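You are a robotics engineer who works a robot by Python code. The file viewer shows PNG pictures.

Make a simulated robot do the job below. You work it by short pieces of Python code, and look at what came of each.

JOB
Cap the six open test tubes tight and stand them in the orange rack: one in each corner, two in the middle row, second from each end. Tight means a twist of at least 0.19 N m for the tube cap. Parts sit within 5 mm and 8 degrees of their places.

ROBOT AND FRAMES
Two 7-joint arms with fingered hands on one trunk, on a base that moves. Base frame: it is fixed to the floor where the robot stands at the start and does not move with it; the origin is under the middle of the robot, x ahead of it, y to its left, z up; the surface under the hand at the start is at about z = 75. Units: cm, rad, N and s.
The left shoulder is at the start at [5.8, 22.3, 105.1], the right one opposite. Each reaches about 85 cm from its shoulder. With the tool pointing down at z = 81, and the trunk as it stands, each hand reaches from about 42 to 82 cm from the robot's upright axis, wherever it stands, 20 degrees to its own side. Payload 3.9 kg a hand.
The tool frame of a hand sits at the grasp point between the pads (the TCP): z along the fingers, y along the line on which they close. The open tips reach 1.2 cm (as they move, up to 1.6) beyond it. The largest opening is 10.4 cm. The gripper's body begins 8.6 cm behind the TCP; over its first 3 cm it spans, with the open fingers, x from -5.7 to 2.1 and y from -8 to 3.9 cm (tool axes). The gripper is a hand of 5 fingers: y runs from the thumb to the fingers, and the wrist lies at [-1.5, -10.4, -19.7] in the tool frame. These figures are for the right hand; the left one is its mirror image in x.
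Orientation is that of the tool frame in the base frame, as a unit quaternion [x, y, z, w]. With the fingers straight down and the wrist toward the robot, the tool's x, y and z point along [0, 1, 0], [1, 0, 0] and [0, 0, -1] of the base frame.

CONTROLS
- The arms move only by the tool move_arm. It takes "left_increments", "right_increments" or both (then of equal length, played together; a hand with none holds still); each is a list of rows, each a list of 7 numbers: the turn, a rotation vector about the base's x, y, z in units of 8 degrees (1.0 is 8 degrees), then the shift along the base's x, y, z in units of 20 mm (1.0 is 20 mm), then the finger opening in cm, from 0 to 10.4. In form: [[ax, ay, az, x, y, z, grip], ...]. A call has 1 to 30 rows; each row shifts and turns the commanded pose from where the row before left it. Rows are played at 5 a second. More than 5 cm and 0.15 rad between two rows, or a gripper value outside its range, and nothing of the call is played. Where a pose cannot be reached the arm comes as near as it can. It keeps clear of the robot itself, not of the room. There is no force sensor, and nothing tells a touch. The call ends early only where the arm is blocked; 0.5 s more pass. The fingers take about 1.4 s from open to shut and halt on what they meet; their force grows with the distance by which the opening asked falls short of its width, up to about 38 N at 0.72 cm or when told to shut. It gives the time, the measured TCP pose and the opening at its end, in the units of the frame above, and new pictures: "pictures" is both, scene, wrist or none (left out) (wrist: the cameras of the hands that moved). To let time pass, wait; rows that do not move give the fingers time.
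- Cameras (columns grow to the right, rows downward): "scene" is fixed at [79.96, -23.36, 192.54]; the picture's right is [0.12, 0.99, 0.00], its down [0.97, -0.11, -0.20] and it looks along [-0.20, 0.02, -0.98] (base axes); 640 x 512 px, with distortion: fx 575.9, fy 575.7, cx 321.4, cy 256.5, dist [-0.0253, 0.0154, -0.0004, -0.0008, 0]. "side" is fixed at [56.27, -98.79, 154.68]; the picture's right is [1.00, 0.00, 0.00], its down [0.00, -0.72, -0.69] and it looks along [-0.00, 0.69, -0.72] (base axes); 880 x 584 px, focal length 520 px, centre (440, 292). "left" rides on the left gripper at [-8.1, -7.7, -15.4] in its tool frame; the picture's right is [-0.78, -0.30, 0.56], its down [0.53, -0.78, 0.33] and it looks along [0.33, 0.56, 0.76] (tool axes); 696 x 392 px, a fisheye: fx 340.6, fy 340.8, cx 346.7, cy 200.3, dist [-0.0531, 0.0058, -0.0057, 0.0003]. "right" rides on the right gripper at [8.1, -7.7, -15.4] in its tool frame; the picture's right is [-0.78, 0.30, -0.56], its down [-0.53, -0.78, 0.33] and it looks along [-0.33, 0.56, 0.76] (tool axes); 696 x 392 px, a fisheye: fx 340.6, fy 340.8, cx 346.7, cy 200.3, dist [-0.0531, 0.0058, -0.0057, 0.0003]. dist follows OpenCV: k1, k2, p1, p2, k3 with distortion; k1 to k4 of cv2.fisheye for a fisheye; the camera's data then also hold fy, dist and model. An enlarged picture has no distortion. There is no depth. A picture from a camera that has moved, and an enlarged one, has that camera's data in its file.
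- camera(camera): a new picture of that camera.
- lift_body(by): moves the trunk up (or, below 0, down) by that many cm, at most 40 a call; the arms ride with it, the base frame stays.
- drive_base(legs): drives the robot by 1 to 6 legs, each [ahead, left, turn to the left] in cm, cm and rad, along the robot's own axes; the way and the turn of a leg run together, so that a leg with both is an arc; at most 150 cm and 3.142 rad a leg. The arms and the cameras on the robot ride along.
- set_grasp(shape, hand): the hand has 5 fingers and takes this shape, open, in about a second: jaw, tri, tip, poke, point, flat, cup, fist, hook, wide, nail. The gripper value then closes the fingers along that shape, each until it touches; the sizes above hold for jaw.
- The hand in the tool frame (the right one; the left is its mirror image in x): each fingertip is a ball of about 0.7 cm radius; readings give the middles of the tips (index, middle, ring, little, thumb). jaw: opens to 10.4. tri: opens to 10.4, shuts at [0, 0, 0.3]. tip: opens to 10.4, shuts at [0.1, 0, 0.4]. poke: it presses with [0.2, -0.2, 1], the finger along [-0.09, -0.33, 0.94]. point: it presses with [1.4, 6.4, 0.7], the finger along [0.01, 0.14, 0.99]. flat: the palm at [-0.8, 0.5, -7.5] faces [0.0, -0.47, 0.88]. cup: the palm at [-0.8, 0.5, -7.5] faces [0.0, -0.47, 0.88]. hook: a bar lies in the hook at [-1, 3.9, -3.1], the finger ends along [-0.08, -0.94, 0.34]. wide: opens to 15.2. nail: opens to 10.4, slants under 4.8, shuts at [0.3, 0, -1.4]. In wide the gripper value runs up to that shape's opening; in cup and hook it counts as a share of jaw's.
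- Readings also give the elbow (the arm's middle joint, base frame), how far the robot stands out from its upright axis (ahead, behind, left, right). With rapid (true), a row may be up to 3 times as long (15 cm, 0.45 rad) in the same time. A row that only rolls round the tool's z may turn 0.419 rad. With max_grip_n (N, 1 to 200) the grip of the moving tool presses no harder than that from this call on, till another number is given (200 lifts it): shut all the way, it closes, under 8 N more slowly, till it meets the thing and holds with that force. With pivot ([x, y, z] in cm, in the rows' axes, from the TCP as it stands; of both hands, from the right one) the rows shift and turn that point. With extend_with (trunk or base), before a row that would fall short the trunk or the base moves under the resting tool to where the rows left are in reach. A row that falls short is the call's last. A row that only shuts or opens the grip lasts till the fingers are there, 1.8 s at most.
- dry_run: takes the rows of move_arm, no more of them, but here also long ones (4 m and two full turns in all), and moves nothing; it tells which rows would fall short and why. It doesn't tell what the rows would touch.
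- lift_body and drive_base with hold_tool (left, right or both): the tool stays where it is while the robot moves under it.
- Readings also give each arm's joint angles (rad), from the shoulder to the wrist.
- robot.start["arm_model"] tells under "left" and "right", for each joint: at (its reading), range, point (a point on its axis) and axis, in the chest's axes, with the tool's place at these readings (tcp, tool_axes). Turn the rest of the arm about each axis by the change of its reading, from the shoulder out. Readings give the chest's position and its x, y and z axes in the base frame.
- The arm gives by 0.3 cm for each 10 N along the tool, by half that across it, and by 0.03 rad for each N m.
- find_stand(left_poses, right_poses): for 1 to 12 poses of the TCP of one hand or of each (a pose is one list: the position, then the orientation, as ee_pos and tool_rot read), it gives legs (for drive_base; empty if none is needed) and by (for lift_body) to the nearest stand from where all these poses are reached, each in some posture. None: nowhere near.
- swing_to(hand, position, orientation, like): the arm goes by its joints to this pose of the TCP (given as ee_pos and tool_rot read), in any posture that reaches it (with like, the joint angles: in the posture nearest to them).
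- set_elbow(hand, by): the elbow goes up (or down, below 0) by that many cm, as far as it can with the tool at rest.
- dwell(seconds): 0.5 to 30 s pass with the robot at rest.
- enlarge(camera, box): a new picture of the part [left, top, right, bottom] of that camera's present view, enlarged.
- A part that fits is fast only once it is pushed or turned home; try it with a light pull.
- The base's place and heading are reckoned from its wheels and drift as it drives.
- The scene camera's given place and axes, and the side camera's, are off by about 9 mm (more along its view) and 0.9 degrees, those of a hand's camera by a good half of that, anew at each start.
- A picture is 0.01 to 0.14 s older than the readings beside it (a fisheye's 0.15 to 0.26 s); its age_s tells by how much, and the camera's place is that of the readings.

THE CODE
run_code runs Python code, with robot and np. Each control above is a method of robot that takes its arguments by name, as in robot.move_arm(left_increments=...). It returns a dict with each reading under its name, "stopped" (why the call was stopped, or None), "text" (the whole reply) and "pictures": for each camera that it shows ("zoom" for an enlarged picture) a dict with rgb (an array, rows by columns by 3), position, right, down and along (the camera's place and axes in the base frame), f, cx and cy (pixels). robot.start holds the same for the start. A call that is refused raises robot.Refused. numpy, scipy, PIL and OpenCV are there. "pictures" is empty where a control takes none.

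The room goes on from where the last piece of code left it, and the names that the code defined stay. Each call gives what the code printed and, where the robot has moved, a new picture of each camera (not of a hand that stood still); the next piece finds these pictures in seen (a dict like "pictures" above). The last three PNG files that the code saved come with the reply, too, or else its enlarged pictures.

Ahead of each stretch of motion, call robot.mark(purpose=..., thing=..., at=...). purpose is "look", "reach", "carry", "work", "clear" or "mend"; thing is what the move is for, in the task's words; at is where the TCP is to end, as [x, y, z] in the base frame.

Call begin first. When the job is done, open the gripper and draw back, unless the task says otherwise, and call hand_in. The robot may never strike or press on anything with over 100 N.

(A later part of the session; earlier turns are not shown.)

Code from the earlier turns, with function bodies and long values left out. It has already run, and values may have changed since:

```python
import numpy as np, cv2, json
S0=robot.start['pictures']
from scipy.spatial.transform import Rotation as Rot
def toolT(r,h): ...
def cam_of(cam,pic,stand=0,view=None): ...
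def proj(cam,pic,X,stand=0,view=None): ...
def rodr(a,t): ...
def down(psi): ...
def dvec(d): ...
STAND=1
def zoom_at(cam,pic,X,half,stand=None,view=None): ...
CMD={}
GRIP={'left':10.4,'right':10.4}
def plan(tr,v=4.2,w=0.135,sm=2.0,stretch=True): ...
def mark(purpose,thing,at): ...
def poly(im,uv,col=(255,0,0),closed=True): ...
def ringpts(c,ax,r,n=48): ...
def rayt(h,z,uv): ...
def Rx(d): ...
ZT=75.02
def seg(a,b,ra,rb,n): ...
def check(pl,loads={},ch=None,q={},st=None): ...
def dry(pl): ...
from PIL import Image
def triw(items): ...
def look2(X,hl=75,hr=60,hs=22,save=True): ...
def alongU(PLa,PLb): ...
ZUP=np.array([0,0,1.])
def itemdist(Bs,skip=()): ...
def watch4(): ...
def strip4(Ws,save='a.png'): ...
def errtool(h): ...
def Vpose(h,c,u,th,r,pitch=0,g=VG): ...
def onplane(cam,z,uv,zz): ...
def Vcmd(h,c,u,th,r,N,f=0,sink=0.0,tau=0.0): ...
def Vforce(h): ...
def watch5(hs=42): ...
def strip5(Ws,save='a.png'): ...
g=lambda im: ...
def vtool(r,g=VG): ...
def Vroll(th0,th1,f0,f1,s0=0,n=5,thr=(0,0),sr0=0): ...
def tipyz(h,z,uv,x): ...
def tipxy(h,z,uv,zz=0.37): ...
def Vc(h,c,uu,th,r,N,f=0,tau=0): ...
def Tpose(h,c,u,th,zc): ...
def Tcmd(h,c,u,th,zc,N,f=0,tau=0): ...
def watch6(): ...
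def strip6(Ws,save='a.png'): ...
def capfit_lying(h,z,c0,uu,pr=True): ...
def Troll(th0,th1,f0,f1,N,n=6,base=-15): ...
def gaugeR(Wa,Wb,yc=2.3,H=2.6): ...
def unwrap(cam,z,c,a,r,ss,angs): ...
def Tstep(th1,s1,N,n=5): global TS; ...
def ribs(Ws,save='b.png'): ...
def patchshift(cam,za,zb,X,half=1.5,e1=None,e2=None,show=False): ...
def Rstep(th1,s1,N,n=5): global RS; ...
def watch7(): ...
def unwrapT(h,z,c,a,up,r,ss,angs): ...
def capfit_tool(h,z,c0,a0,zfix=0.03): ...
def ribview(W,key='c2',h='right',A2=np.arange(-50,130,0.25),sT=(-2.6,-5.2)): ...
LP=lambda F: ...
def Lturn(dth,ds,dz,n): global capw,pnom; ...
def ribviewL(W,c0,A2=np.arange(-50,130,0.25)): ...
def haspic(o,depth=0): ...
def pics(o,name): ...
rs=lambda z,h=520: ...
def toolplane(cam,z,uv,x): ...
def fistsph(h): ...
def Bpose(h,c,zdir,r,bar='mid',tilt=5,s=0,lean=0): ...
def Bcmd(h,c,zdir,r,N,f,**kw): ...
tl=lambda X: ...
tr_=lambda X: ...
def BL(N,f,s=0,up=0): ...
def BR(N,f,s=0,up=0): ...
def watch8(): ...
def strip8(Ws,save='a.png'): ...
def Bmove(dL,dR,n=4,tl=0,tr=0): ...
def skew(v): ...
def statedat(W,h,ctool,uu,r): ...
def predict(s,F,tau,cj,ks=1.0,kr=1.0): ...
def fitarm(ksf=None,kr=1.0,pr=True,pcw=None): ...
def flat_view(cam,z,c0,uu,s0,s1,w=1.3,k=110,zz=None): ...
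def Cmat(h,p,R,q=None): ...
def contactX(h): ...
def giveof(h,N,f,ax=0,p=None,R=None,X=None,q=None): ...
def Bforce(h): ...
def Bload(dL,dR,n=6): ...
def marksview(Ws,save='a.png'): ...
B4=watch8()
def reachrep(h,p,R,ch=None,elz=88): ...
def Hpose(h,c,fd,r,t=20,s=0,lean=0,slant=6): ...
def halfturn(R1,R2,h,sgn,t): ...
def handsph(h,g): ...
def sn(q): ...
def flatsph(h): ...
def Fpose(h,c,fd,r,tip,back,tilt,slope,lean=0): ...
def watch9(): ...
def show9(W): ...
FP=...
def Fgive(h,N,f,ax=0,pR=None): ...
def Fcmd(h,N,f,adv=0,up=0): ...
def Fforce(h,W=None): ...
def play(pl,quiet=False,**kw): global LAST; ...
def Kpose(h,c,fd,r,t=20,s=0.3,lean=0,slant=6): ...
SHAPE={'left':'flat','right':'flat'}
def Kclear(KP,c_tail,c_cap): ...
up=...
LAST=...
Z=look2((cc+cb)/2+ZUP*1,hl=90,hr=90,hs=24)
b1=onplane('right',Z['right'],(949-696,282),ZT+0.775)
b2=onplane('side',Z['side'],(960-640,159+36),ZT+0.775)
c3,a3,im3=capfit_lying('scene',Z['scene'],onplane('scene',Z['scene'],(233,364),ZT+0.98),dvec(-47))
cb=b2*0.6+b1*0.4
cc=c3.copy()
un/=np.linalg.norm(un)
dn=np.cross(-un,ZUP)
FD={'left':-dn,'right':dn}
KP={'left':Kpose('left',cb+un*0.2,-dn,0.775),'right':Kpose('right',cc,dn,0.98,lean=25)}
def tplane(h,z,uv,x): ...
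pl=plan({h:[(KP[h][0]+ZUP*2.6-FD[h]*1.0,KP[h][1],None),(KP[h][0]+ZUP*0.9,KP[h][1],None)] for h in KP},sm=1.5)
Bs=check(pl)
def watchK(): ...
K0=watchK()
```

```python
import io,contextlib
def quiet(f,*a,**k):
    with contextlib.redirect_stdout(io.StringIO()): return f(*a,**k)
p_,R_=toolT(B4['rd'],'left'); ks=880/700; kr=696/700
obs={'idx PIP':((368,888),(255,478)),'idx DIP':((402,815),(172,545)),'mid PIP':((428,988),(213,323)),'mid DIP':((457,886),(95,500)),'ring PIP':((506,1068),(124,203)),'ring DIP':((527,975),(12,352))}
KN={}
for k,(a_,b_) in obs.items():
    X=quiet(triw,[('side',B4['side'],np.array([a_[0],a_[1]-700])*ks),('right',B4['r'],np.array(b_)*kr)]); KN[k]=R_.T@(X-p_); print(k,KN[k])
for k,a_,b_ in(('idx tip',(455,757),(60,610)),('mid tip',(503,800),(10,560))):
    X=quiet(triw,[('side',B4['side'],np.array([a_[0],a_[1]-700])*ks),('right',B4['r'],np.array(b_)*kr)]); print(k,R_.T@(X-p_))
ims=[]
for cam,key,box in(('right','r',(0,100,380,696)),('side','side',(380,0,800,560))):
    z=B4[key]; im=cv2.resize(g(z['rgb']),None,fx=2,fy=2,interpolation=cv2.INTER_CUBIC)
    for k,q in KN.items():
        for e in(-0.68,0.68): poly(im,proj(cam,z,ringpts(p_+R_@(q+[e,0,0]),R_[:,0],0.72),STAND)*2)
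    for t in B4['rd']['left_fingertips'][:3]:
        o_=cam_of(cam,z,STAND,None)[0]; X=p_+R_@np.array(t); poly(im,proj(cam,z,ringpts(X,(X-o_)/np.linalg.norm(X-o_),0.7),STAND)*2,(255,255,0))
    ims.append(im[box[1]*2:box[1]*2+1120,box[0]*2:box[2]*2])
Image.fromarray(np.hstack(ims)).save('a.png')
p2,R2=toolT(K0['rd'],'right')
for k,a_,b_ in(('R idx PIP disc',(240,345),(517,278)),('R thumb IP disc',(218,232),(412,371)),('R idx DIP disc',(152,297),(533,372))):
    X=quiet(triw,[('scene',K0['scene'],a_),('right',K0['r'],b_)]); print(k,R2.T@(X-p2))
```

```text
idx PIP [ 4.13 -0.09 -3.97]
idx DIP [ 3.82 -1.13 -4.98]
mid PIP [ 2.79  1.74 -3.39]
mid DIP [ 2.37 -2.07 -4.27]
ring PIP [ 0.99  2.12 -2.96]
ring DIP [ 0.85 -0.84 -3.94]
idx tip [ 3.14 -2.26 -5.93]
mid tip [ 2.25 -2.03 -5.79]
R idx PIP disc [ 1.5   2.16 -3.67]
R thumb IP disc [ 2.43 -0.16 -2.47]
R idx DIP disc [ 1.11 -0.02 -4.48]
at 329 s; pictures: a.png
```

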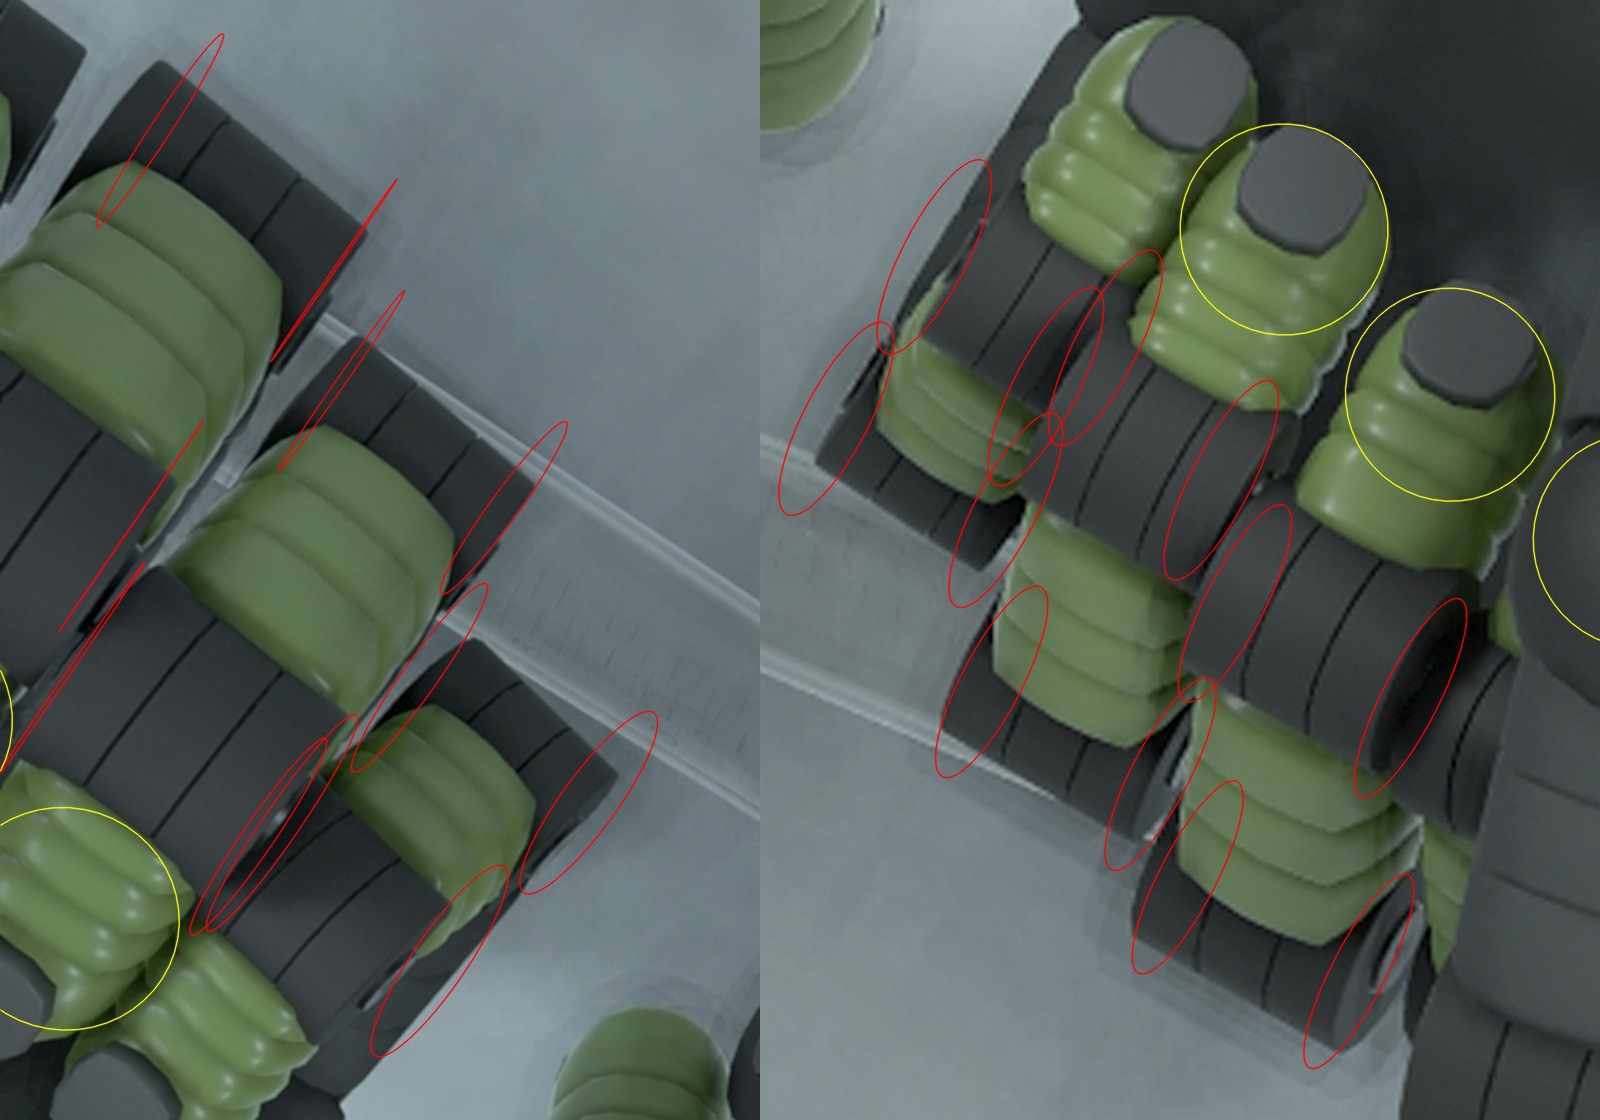

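```python
FING={'index':((1.2,2.75,-8.2),(0.78,2.5,-3.48),(0.58,-0.02,-4.4),(0.48,-0.6,-5.83),0.73),'mid':((-0.95,3.2,-8.0),(-0.97,2.8,-3.17),(-1.0,-0.05,-4.22),(-1.01,-0.72,-5.8),0.76),
'ring':((-3.0,2.75,-8.4),(-2.72,2.44,-3.72),(-2.56,-0.29,-4.75),(-2.5,-0.93,-6.3),0.73),'little':((-4.8,1.8,-8.6),(-4.2,1.6,-4.45),(-3.87,-0.39,-5.28),(-3.66,-0.96,-6.65),0.65)}
def fistsph(h):
    S=[]
    for mcp,pip,dip,tip,r in FING.values(): S+=seg(mcp,pip,r+0.15,r,4)+seg(pip,dip,r,r,6)[1:]+[np.array((*tip,0.68))]
    S+=seg((2.0,1.85,-1.92),(1.9,-0.2,-2.35),.72,.85,4)+seg((1.9,-0.2,-2.35),(1.9,-2.6,-4.6),.9,1.2,4)[1:]+seg((1.9,-2.6,-4.6),(0,-4.0,-9.5),1.3,1.8,4)
    S+=seg((0.1,1.8,-9.2),(0,-6,-15),2.0,2.3,5)+seg((-3.8,1.0,-9.8),(-3,-6,-15),2.0,2.3,5)+seg((-1.5,-6,-14),(-1.5,-10.4,-19.7),3.8,5.6,3)
    S+=[np.array((8.6,-8.6,-16.6,2.8))]+seg((8,-9,-17),(1,-7,-15),1.4,1.4,4)
    S=np.array(S,float)
    if h=='left': S[:,0]*=-1
    return S
def Kpose(h,c,fd,r,fing='ring',t=20,s=0.3,lean=0):
    """fist, palm down, fingers toward fd; the back of a middle link rests on the cylinder with slope t (low side ahead)"""
    psi=np.degrees(np.arctan2(fd[1],fd[0])); sg=1 if h=='right' else -1; sl=np.radians(20); ax=np.array([0,np.cos(sl),np.sin(sl)]); F_=FING[fing]
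    R=down(psi)@Rx(t-20)@rodr(ax,np.radians(lean*sg)); n=ZUP*np.cos(np.radians(t))+fd*np.sin(np.radians(t))
    return c+n*(r+F_[4])-R@((np.array(F_[1])+F_[2])/2*[sg,1,1]+ax*s),R,c+n*r
def Kclear(KP,c_tail,c_cap):
    Ws={}; u_=(c_cap-c_tail)/np.linalg.norm(c_cap-c_tail); s=''; L_=np.linalg.norm(c_cap-c_tail)
    for h in KP:
        p,R,X=KP[h]; S=fistsph(h); W_=p+S[:,:3]@R.T; Ws[h]=np.c_[W_,S[:,3]]; al=(W_-c_tail)@u_; rad=np.linalg.norm(np.cross(W_-c_tail,u_),axis=1)
        dt=np.hypot(rad,al-np.clip(al,0,L_))-0.775-S[:,3]; dc=np.hypot(np.maximum(rad-0.98,0),np.maximum(abs(al-L_)-0.56,0))-S[:,3]; tb=W_[:,2]-S[:,3]-ZT
        s+='\n  %s table %.2f(%d) '%(h,tb.min(),tb.argmin())+' '.join('%s %.2f/%.2f'%(n_,dt[a:b].min(),min(9,dc[a:b].min())) for n_,a,b in(('i',0,10),('m',10,20),('r',20,30),('l',30,40),('th',40,47)))
    a_,b_=Ws['left'],Ws['right']; D_=np.linalg.norm(a_[:,None,:3]-b_[None,:,:3],axis=2)-a_[:,None,3]-b_[None,:,3]; i,j=np.unravel_index(D_.argmin(),D_.shape)
    return s+'\n  gap %.2f (%d,%d)'%(D_.min(),i,j)
print(len(fistsph('left')))
for lL,lR,a0,tL in((15,28,0.3,20),(17,28,0.2,18),(19,30,0.1,17)):
    K_={'left':Kpose('left',cb+un*a0,-dn,0.775,lean=lL,t=tL,s=0.25),'right':Kpose('right',cc+un*0.05,dn,0.98,lean=lR,t=tL)}; print(lL,lR,a0,Kclear(K_,cb,cc)); print([reachrep(h,*K_[h][:2])[:70] for h in K_])
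```

```text
69
15 28 0.3 
  left table 0.43(40) i 2.15/9.00 m 0.55/8.64 r -0.01/6.74 l 0.02/5.18 th 3.13/9.00
  right table 1.41(23) i 1.64/2.46 m 0.63/0.79 r 0.20/-0.01 l 0.65/0.45 th 0.53/3.65
  gap -0.35 (31,44)
[' [00 m 0.70 q [ 1.5   0.3  -1.61  1.45  2.   -1.17 -0.87] el [ 60. -11', ' [00 m 0.85 q [ 1.06  0.69 -0.99  1.66  1.58 -1.15 -0.07] el [ 23. -74']
17 28 0.2 
  left table 0.65(40) i 2.28/9.00 m 0.66/8.64 r -0.01/6.73 l -0.04/5.15 th 3.28/9.00
  right table 1.46(23) i 1.64/2.46 m 0.63/0.79 r 0.20/-0.01 l 0.65/0.45 th 0.53/3.65
  gap -0.29 (31,44)
[' [00 m 0.70 q [ 1.49  0.3  -1.61  1.43  2.05 -1.18 -0.89] el [ 60. -11', ' [00 m 0.85 q [ 1.05  0.7  -0.98  1.67  1.59 -1.12 -0.1 ] el [ 22. -74']
19 30 0.1 
  left table 0.84(40) i 2.40/9.00 m 0.77/8.64 r -0.01/6.71 l -0.09/5.13 th 3.43/9.00
  right table 1.49(23) i 1.74/2.49 m 0.69/0.82 r 0.20/-0.01 l 0.61/0.42 th 0.71/3.69
  gap -0.35 (31,44)
[' [00 m 0.70 q [ 1.49  0.3  -1.61  1.41  2.08 -1.19 -0.89] el [ 60. -11', ' [00 m 0.86 q [ 1.04  0.71 -0.98  1.66  1.63 -1.11 -0.11] el [ 22. -74']
at 329 s; pictures: none, as the robot has not moved
```

```python
def Kpose(h,c,fd,r,fing='ring',t=20,s=0.3,lean=0,yaw=0):
    """fist, palm down, fingers toward fd; the back of a middle link rests on the cylinder with slope t (low side ahead)"""
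    psi=np.degrees(np.arctan2(fd[1],fd[0])); sg=1 if h=='right' else -1; sl=np.radians(20); ax=np.array([0,np.cos(sl),np.sin(sl)]); F_=FING[fing]
    n=ZUP*np.cos(np.radians(t))+fd*np.sin(np.radians(t)); R=rodr(n,np.radians(yaw))@down(psi)@Rx(t-20)@rodr(ax,np.radians(lean*sg))
    return c+n*(r+F_[4])-R@((np.array(F_[1])+F_[2])/2*[sg,1,1]+ax*s),R,c+n*r
for lL,lR,yR,a0,tL in((15,28,12,0.25,19),(14,25,15,0.25,19),(14,25,20,0.25,19)):
    K_={'left':Kpose('left',cb+un*a0,-dn,0.775,lean=lL,t=tL,s=0.25),'right':Kpose('right',cc+un*0.03,dn,0.98,lean=lR,t=tL,yaw=yR)}; print(lL,lR,yR,Kclear(K_,cb,cc)); print([reachrep(h,*K_[h][:2])[:70] for h in K_])
```

```text
15 28 12 
  left table 0.46(40) i 2.19/9.00 m 0.58/8.68 r -0.01/6.79 l 0.02/5.23 th 3.18/9.00
  right table 1.42(33) i 1.66/2.46 m 0.63/0.80 r 0.20/-0.01 l 0.64/0.41 th 0.74/3.59
  gap 0.04 (32,42)
[' [00 m 0.71 q [ 1.49  0.3  -1.61  1.45  2.01 -1.16 -0.89] el [ 60. -11', ' [00 m 0.89 q [ 1.32  0.71 -1.34  1.5   1.98 -1.11 -0.39] el [ 25. -75']
14 25 15 
  left table 0.37(40) i 2.16/9.00 m 0.56/8.73 r -0.01/6.84 l 0.04/5.28 th 3.15/9.00
  right table 1.45(23) i 1.50/2.40 m 0.54/0.74 r 0.20/-0.01 l 0.70/0.45 th 0.56/3.50
  gap 0.15 (32,41)
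[' [00 m 0.71 q [ 1.49  0.31 -1.61  1.46  2.   -1.15 -0.89] el [ 60. -11', ' [00 m 0.87 q [ 1.33  0.7  -1.34  1.48  1.98 -1.14 -0.47] el [ 26. -75']
14 25 20 
  left table 0.37(40) i 2.16/9.00 m 0.56/8.73 r -0.01/6.84 l 0.04/5.28 th 3.15/9.00
  right table 1.43(33) i 1.52/2.39 m 0.55/0.74 r 0.20/-0.01 l 0.70/0.43 th 0.64/3.48
  gap 0.11 (32,41)
[' [00 m 0.71 q [ 1.49  0.31 -1.61  1.46  2.   -1.15 -0.89] el [ 60. -11', ' [00 m 0.78 q [ 1.34  0.66 -1.35  1.41  2.04 -1.22 -0.56] el [ 27. -74']
at 329 s; pictures: none, as the robot has not moved
```

```python
EV={h:CMD[h][0]-toolT(LAST,h)[0] for h in CMD}
KP={'left':Kpose('left',cb+un*0.2,-dn,0.775,lean=15,t=19,s=0.25),'right':Kpose('right',cc+un*0.03,dn,0.98,lean=27,t=19,yaw=14)}
pl=plan({h:[(KP[h][0]+EV[h]+ZUP*1.2,KP[h][1],None),(KP[h][0]+EV[h]+ZUP*0.55,KP[h][1],None,1)] for h in KP},sm=1.5,v=2.0); Bs=check(pl)
for i in range(0,len(pl['left']),2): print(Kclear({h:(pl[h][i][0]-EV[h],pl[h][i][1],0) for h in pl},cb,cc))
mark('work','tube cap',KP['right'][0]); play(pl); K0=watchK(); show9(K0)
```

```text
left: arm-table 13.6 hand-table 1.1 rack 18.4(row 6) joint margin 0.58(j5) maxdq 0.07 ikerr 0.000 end q [ 1.69  0.28 -1.87  1.45  2.28 -1.01 -1.  ] elbow [ 60. -12. 103.]
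right: arm-table 11.8 hand-table 2.0 rack 47.0(row 5) joint margin 0.74(j6) maxdq 0.09 ikerr 0.000 end q [ 1.27  0.69 -1.24  1.49  1.93 -1.19 -0.4 ] elbow [ 26. -74.  94.]
left-right clearance [ 1.   0.9  0.6  0.2 -0.1 -0.1 -0.1]

  left table 1.53(40) i 2.00/9.00 m 1.29/7.57 r 1.75/6.02 l 2.52/5.04 th 1.78/9.00
  right table 2.76(23) i 2.40/2.24 m 1.37/1.15 r 1.83/1.50 l 3.20/2.97 th 1.55/2.42
  gap 1.21 (33,42)

  left table 1.60(40) i 2.45/9.00 m 1.42/8.14 r 1.59/6.50 l 2.09/5.29 th 2.48/9.00
  right table 2.71(23) i 2.56/2.65 m 1.54/1.34 r 1.44/1.09 l 2.45/2.18 th 1.70/3.14
  gap 0.85 (32,42)

  left table 1.54(40) i 2.87/9.00 m 1.43/8.93 r 1.09/7.12 l 1.16/5.68 th 3.37/9.00
  right table 2.45(23) i 2.57/3.16 m 1.56/1.57 r 1.13/0.92 l 1.39/1.05 th 1.69/3.96
  gap 0.16 (32,42)

  left table 1.01(40) i 2.57/9.00 m 1.03/8.88 r 0.51/7.02 l 0.53/5.52 th 3.33/9.00
  right table 1.98(33) i 2.14/2.85 m 1.13/1.24 r 0.72/0.52 l 1.00/0.68 th 1.25/3.81
  gap 0.13 (32,42)
left t=330.4 pos [ 50.03 -43.8   74.36] err [-0.14  0.09 -0.12] rot err [-0.   -0.01 -0.  ] grip 0.00
right t=330.4 pos [ 54.11 -51.06  75.88] err [ 0.08 -0.2  -0.11] rot err [-0. -0. -0.] grip 0.01
[[-0.49, -0.65, -5.77], [1.03, -0.73, -5.77], [2.48, -0.95, -6.34], [3.65, -0.92, -6.72], [-2.09, 1.88, -1.97]] [[0.44, -0.59, -5.83], [-1.01, -0.71, -5.86], [-2.49, -0.87, -6.36], [-3.66, -0.96, -6.59], [1.87, 1.83, -1.92]]
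at 330 s; pictures: scene, right, left, side, a.png, b.png
```

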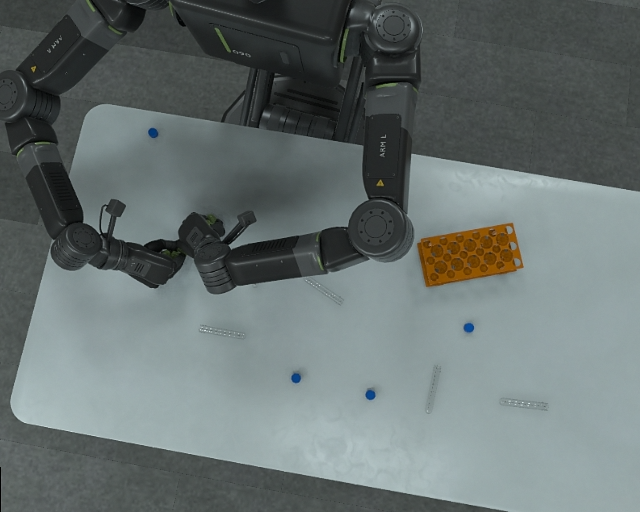

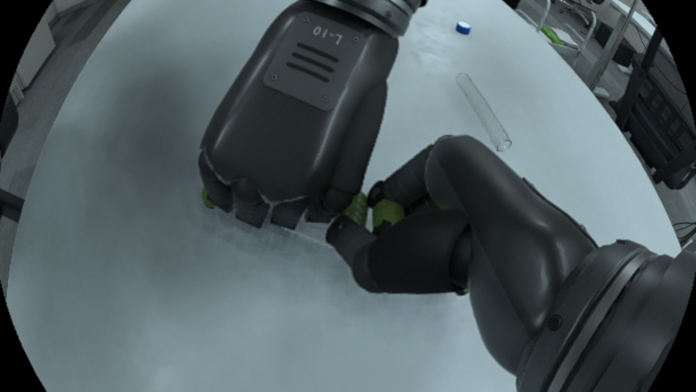

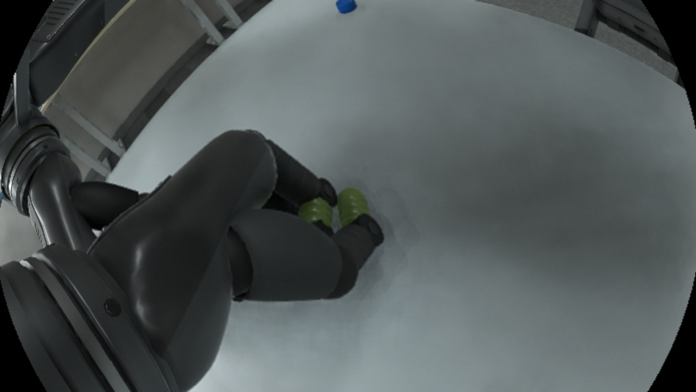

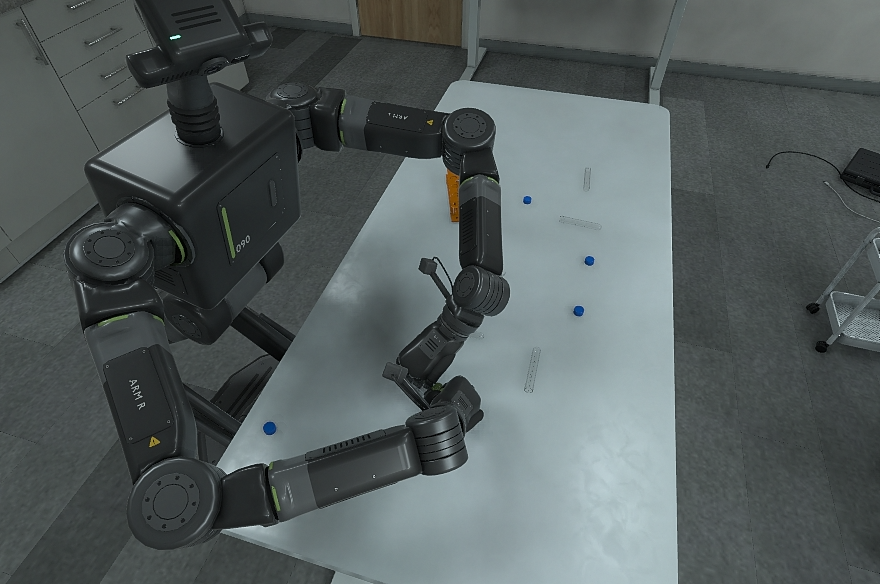

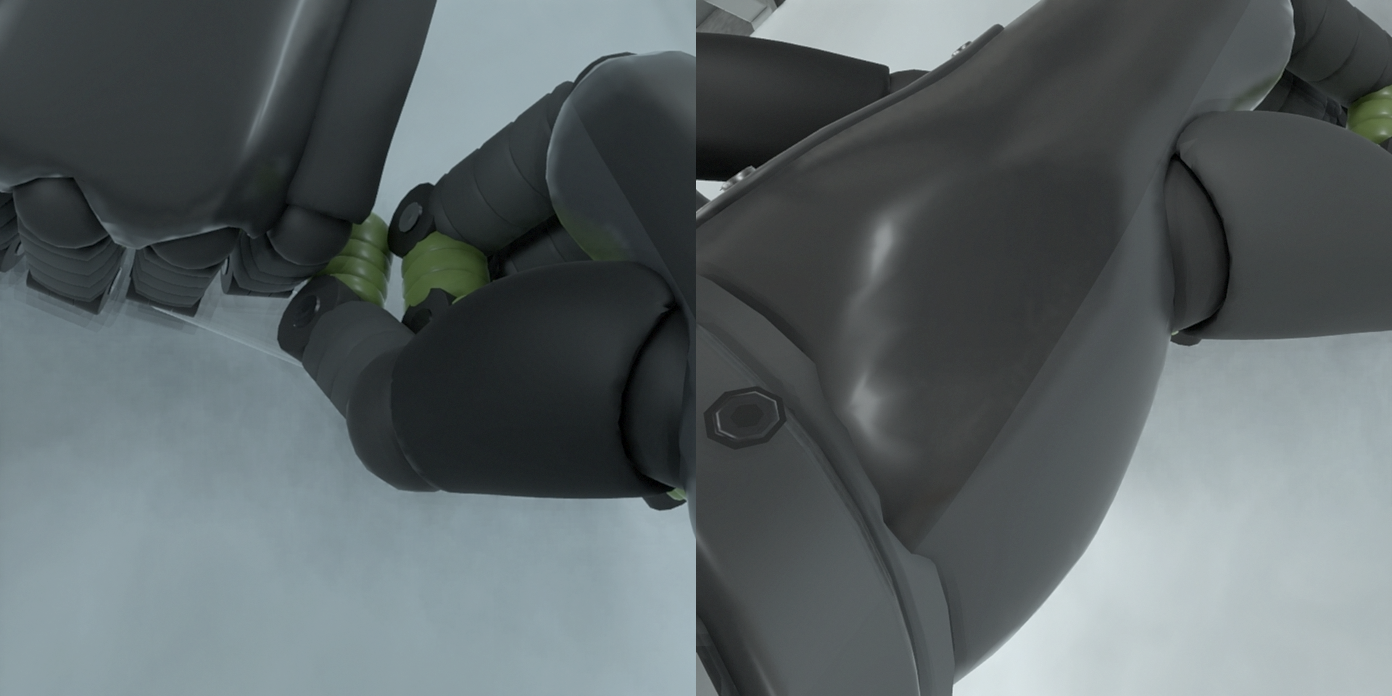

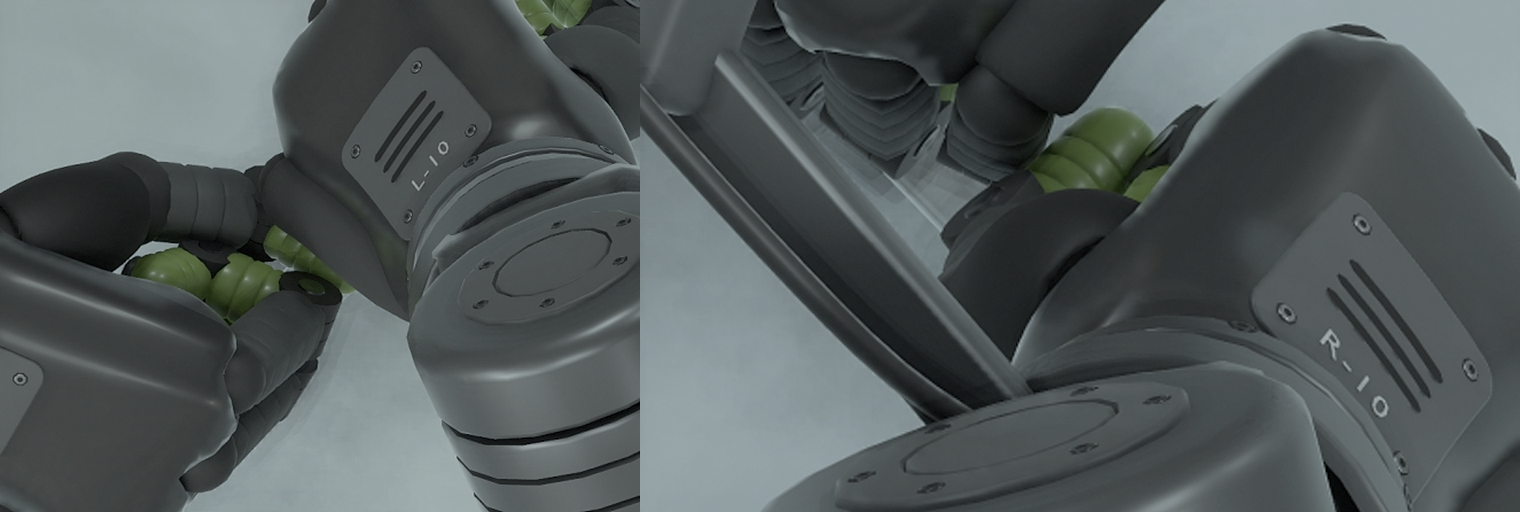

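```python
EV={h:(CMD[h][0]-toolT(LAST,h)[0]+EV[h])/2 for h in CMD}; ER={h:Rot.from_matrix(CMD[h][1]@toolT(LAST,h)[1].T).as_rotvec() for h in CMD}; print(EV,ER)
FP=dict(KP); FX={h:KP[h][2] for h in KP}; CF={'left':0.006,'right':0.006}
def Fcmd(h,N,f,adv=0,up=0,t=19):
    p,R,X=FP[h]; t=np.radians(t); n=ZUP*np.cos(t)+FD[h]*np.sin(t); gv=Fgive(h,N,f)
    return p+EV[h]-gv[:3]-n*CF[h]*N+(FD[h]*(1+np.cos(t))-ZUP*np.sin(t))*adv+ZUP*up,Rot.from_rotvec(-gv[3:]).as_matrix()@R,0.0
for h in FP: print(h,Fgive(h,30,0).round(3),Fgive(h,0,10).round(3))
pl=plan({'left':[Fcmd('left',0,0)+(2,),Fcmd('left',28,4)+(4,)],'right':[Fcmd('right',0,0)+(2,),Fcmd('right',24,4)+(4,)]},sm=1.0)
mark('work','tube cap',pl['right'][-1][0]); play(pl)
K1=watchK()
for h in FP: print(Fforce(h))
def stripK(Ws):
    w=min(600,1800//len(Ws)); rs=lambda im:cv2.resize(g(im),(w,int(round(im.shape[0]*w/im.shape[1]))),interpolation=cv2.INTER_CUBIC)
    Image.fromarray(np.vstack([np.hstack([rs(W['r']['rgb'][150:450,:500]) for W in Ws]),np.hstack([rs(W['side']['rgb'][60:380,80:560]) for W in Ws]),np.hstack([rs(W['scene']['rgb'][100:450,60:460]) for W in Ws])])).save('a.png')
stripK([K0,K1])
```

```text
{'left': array([ 0.16, -0.08,  0.11]), 'right': array([-0.  ,  0.18,  0.09])} {'left': array([0.  , 0.01, 0.  ]), 'right': array([0., 0., 0.])}
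left [ 0.3  -0.49  1.61 -0.04 -0.02  0.  ] [ 0.46  0.27 -0.03 -0.    0.    0.02]
right [ 0.73 -0.04  1.79 -0.01 -0.06 -0.  ] [-0.28 -0.38 -0.15 -0.    0.   -0.01]
left t=332.2 pos [ 49.4  -44.14  73.96] err [-0.31 -0.62  1.67] rot err [-0.05 -0.02 -0.  ] grip 0.00
right t=332.2 pos [ 54.   -50.79  75.39] err [ 0.56 -0.09  1.43] rot err [-0.01 -0.06  0.  ] grip 0.01
[[-0.49, -0.65, -5.77], [1.03, -0.73, -5.77], [2.45, -1.01, -6.51], [3.65, -0.92, -6.72], [-2.09, 1.88, -1.97]] [[0.44, -0.59, -5.83], [-1.01, -0.71, -5.86], [-2.54, -1.04, -6.46], [-3.66, -0.96, -6.59], [1.87, 1.83, -1.92]]
left N 33 push -6 axial -2 | give [-0.15 -0.7   1.78] [-45. -19.  -1.] resid [ 1.1  0.7 -0.5  0.8 -2.3 -1.5] | real-plan [-0.58 -0.31  0.13] [ -6.  -2. -12.]
right N 28 push 2 axial -4 | give [0.55 0.09 1.52] [-15. -56.   1.] resid [-0.2 -0.   0.8 -0.2  1.  -0. ] | real-plan [0.04 0.24 0.01] [ -3. -12.   7.]
at 332 s; pictures: scene, right, left, side, a.png
```

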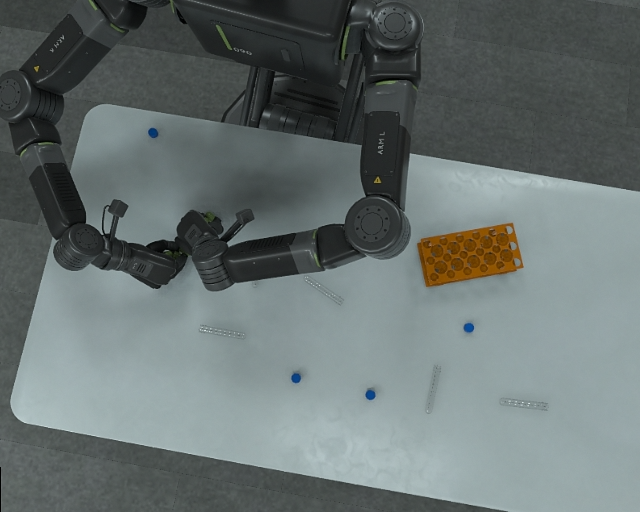

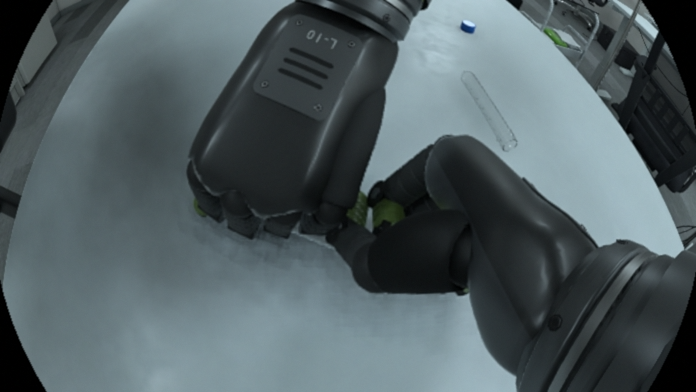

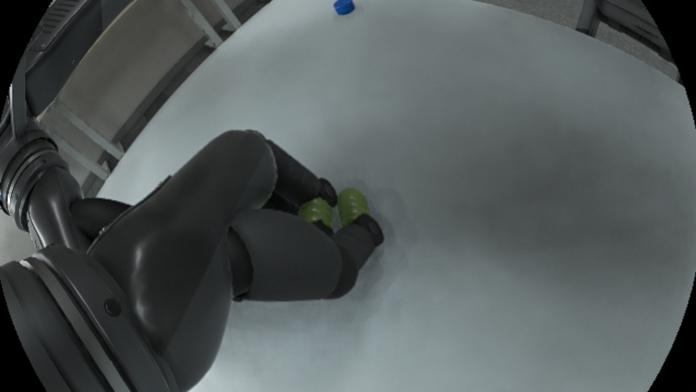

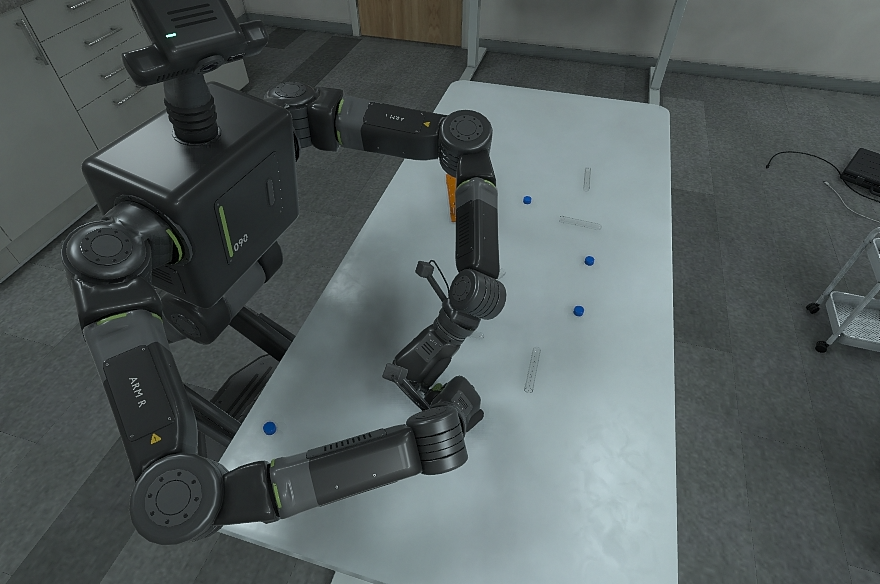

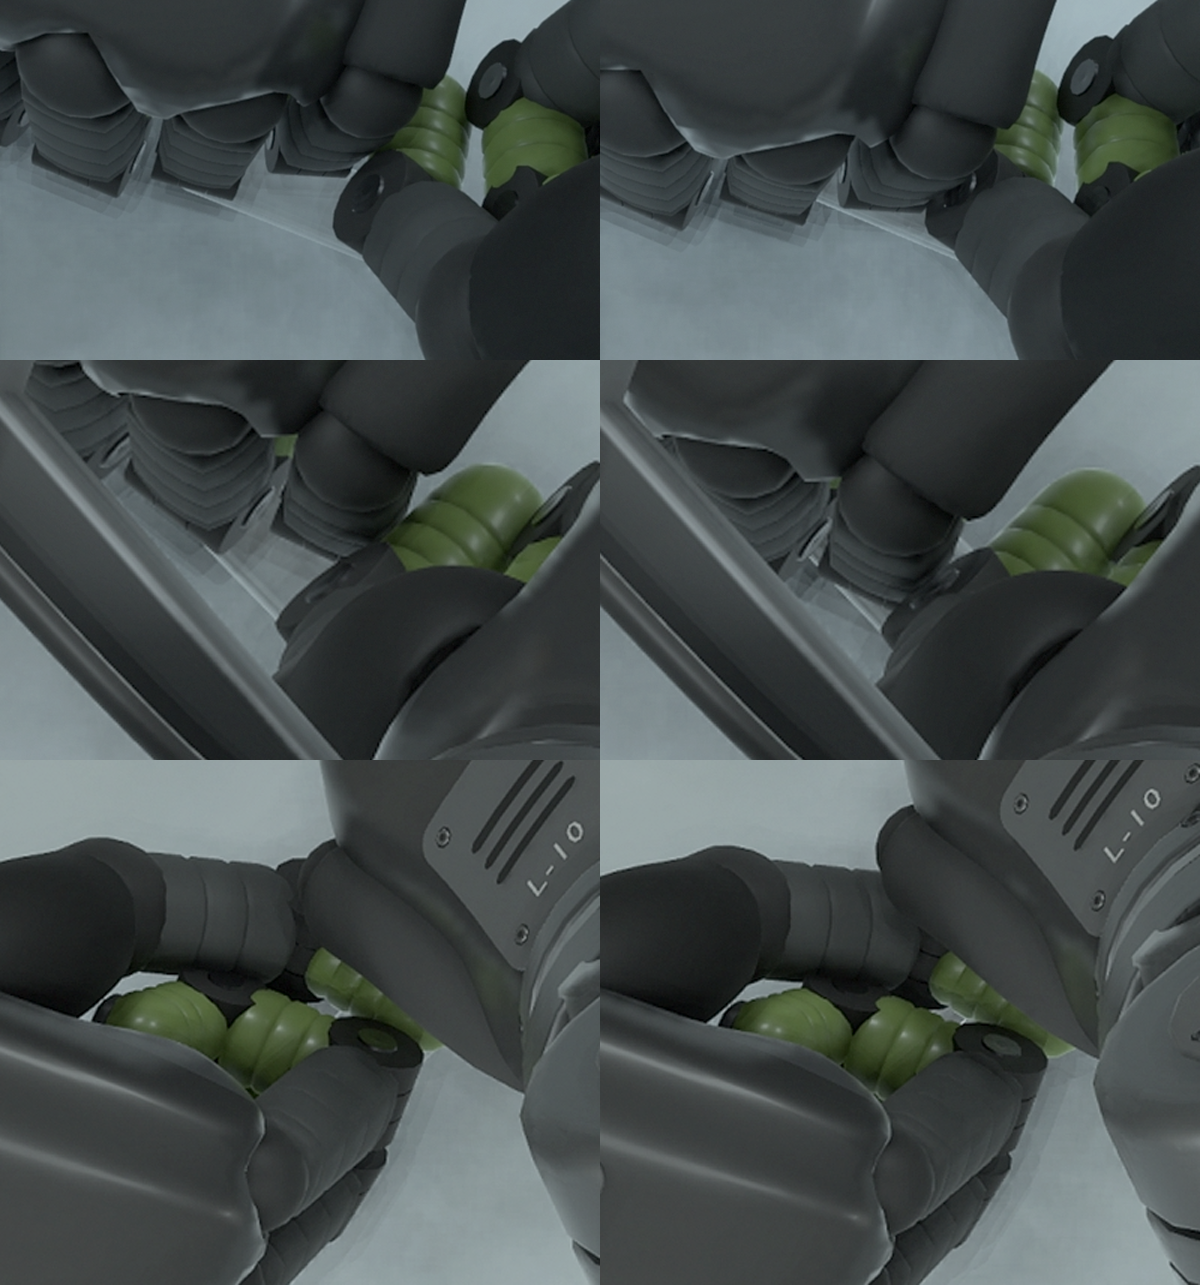

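```python
def Fadd(dL,dR,n=4):
    pl={}
    for h,(dN,df,adv) in(('left',dL),('right',dR)):
        p,R=CMD[h]; gv=Fgive(h,dN,df,pR=toolT(LAST,h)); pl[h]=[(p+(FD[h]*adv-gv[:3])*t,Rot.from_rotvec(-gv[3:]*t).as_matrix()@R,0.0) for t in np.linspace(0,1,n+1)]
    return pl
pl=Fadd((2,10,0),(2,8,0)); mark('work','tube cap',pl['right'][-1][0]); play(pl)
K2=watchK()
for h in FP: print(Fforce(h)); d_=toolT(LAST,h)[0]-toolT(K1['rd'],h)[0]; print('   moved fwd %.2f axial %.2f up %.2f'%(d_@FD[h],d_@un,d_[2]))
stripK([K0,K1,K2])
```

```text
left t=333.6 pos [ 49.05 -44.2   73.58] err [-0.18 -0.45  1.37] rot err [-0.04 -0.03  0.  ] grip 0.00
right t=333.6 pos [ 54.3  -50.61  75.4 ] err [ 0.68 -0.22  1.44] rot err [-0.02 -0.05 -0.  ] grip 0.01
[[-0.49, -0.65, -5.77], [1.03, -0.73, -5.77], [2.6, -0.82, -6.43], [3.65, -0.92, -6.72], [-2.09, 1.88, -1.97]] [[0.44, -0.59, -5.83], [-1.01, -0.71, -5.86], [-2.52, -0.88, -6.31], [-3.66, -0.96, -6.59], [1.87, 1.83, -1.92]]
left N 29 push -2 axial -3 | give [-0.01 -0.52  1.48] [-40. -25.   2.] resid [ 0.8  0.7 -0.   0.7 -1.1 -1.1] | real-plan [-0.93 -0.37 -0.25] [  5.  -8. -25.]
   moved fwd 0.30 axial -0.18 up -0.38
right N 26 push 0 axial 0 | give [ 0.68 -0.04  1.52] [-19. -49.  -2.] resid [-0.3 -0.2  0.6  0.4  0.5  0.2] | real-plan [0.34 0.42 0.02] [-5. -3. 16.]
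   moved fwd 0.34 axial 0.06 up 0.01
at 334 s; pictures: scene, left, side, a.png
```

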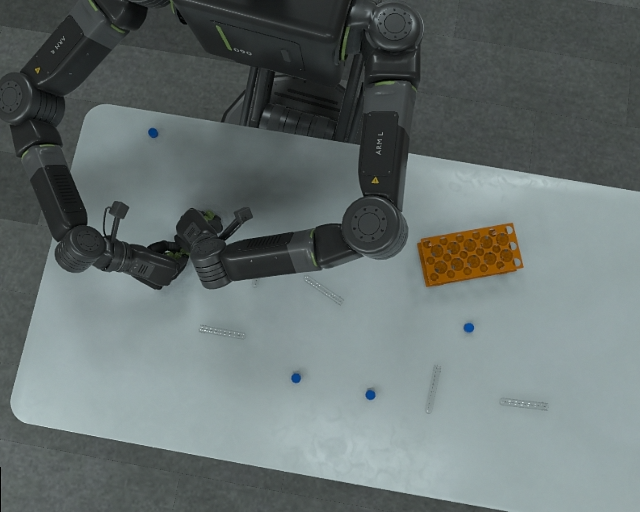

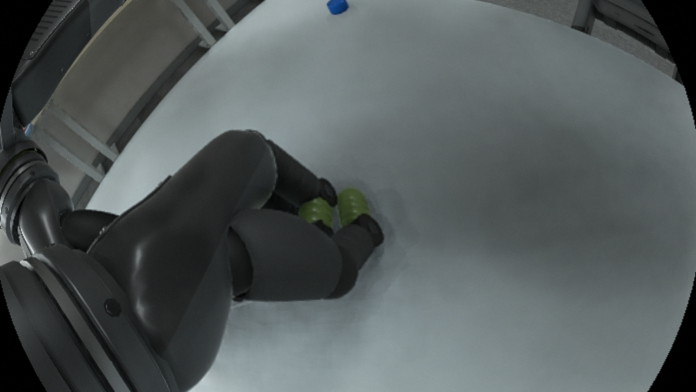

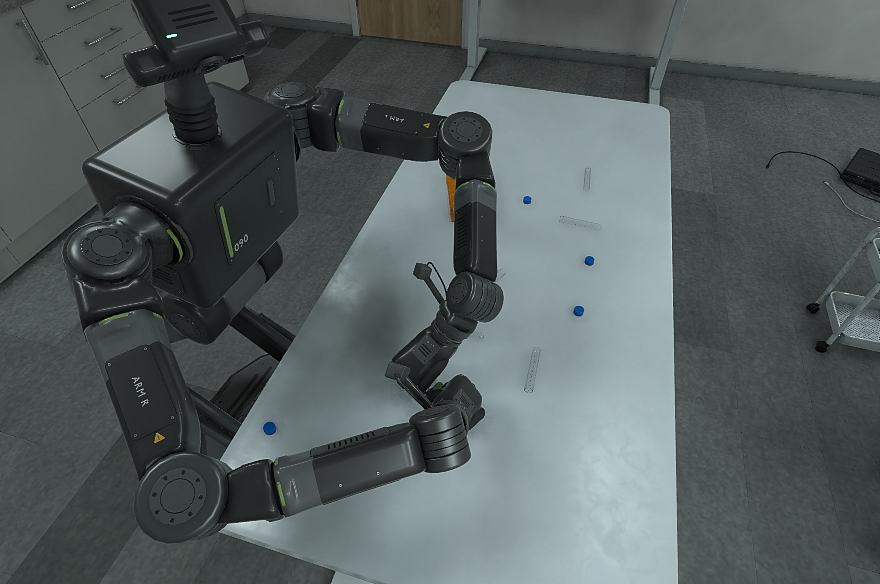

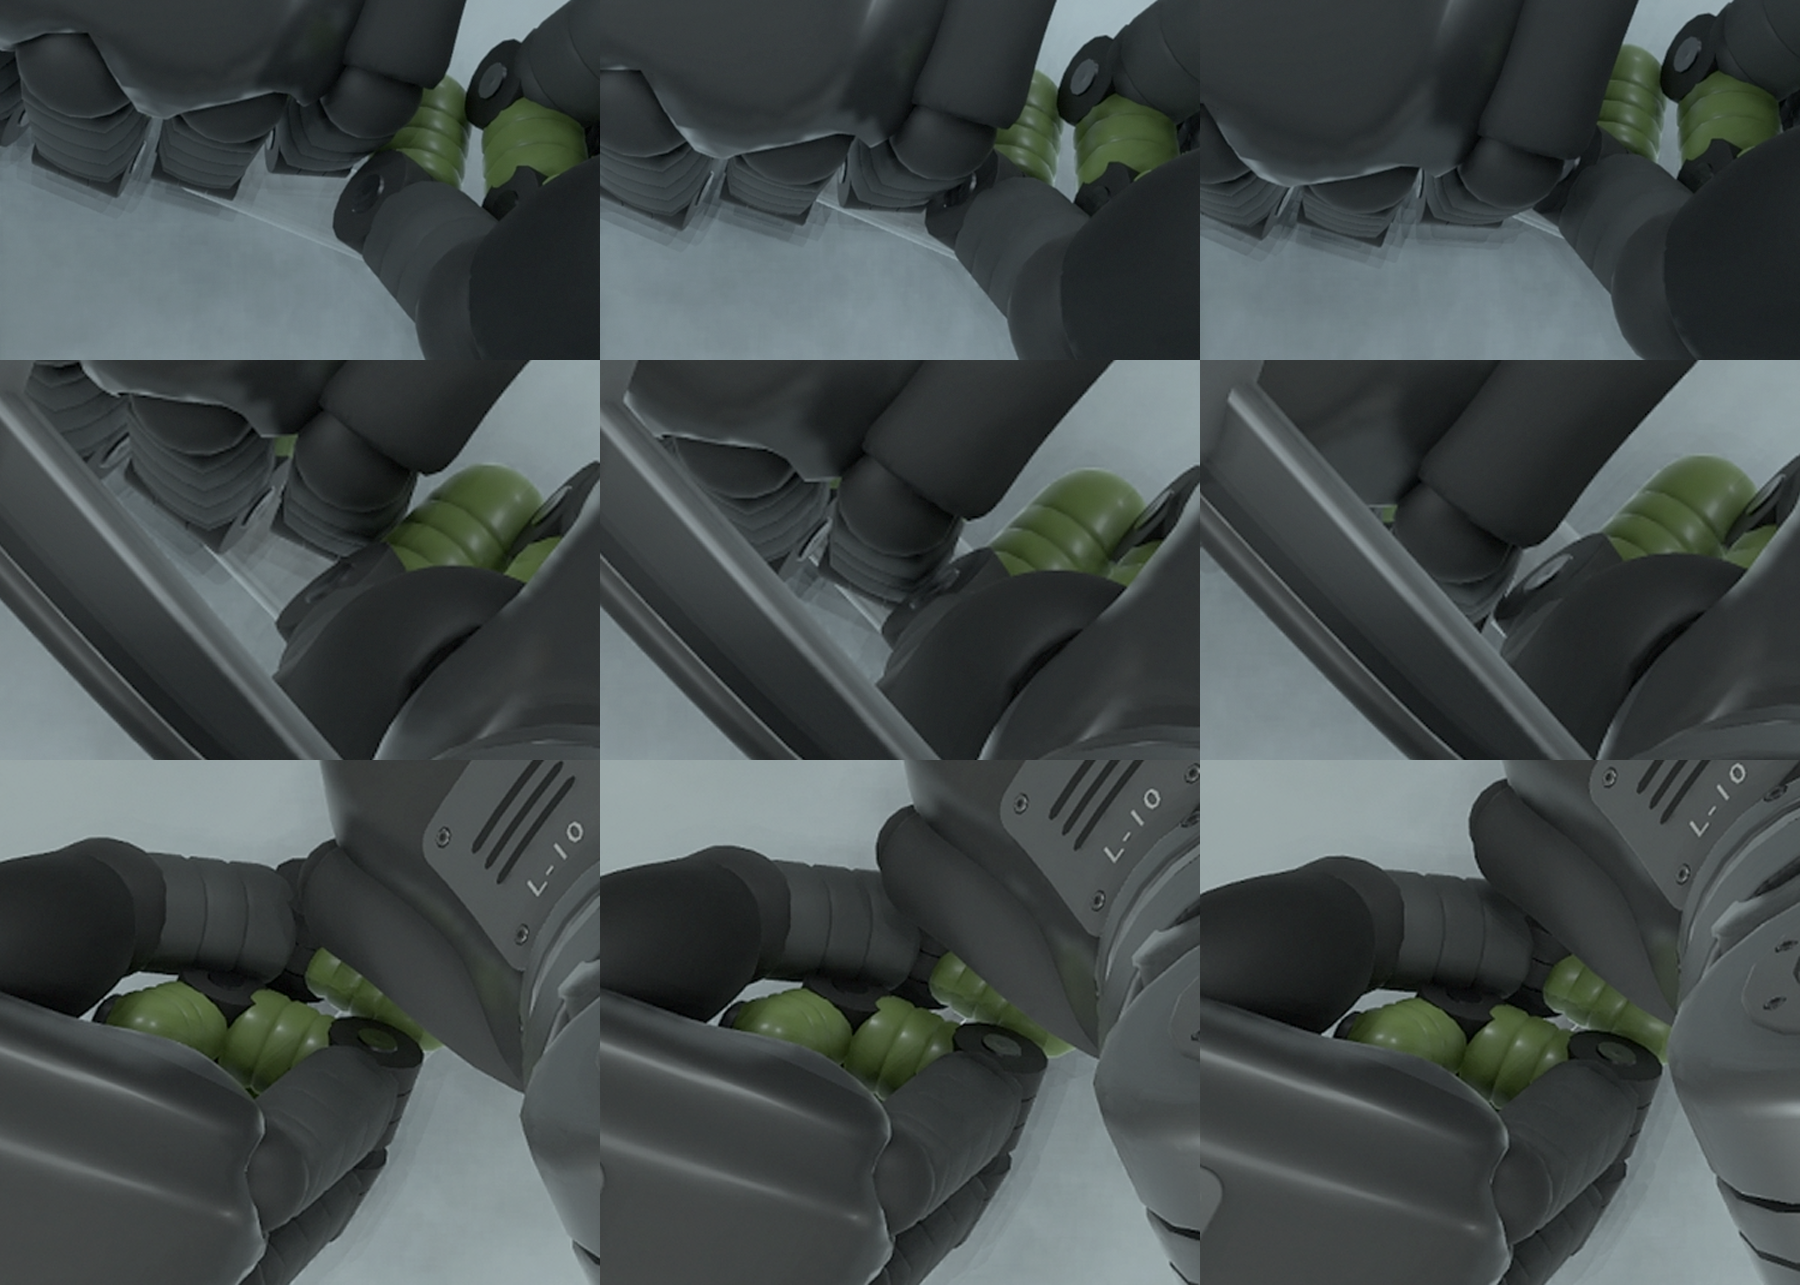

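```python
LAST=robot.dwell(seconds=4.0); K3=watchK()
for h in FP: print(Fforce(h)); d_=toolT(LAST,h)[0]-toolT(K2['rd'],h)[0]; print('   moved fwd %.2f axial %.2f up %.2f'%(d_@FD[h],d_@un,d_[2]))
stripK([K1,K2,K3])
for k in('side','scene','r'):
    a_=K2[k]['rgb'].astype(np.float32).mean(2); b_=K3[k]['rgb'].astype(np.float32).mean(2); print(k,cv2.phaseCorrelate(a_[:256,200:456],b_[:256,200:456]))
```

```text
[[-0.49, -0.65, -5.77], [1.03, -0.73, -5.77], [2.49, -0.96, -6.45], [3.65, -0.92, -6.72], [-2.09, 1.88, -1.97]] [[0.44, -0.59, -5.83], [-1.01, -0.71, -5.86], [-2.45, -1.03, -6.29], [-3.66, -0.96, -6.59], [1.87, 1.83, -1.92]]
left N 29 push -3 axial -3 | give [-0.02 -0.53  1.51] [-39. -27.   2.] resid [ 0.8  0.6 -0.1  0.4 -0.7 -1.1] | real-plan [-0.94 -0.38 -0.22] [  6. -11. -25.]
   moved fwd 0.01 axial 0.00 up 0.03
right N 26 push -1 axial 0 | give [0.69 0.   1.5 ] [-16. -48.  -1.] resid [-0.3 -0.2  0.5 -0.1  0.6  0.3] | real-plan [0.35 0.46 0.  ] [-2. -2. 18.]
   moved fwd 0.03 axial -0.02 up -0.02
side ((0.19673026685207162, -0.9350874275295098), 0.7667171161156148)
scene ((-1.172244938471323, -0.9976850351344808), 0.9148625095840544)
r ((0.0741799268074601, 6.14517919718692), 0.8447137827752158)
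at 338 s; pictures: scene, side, a.png
```

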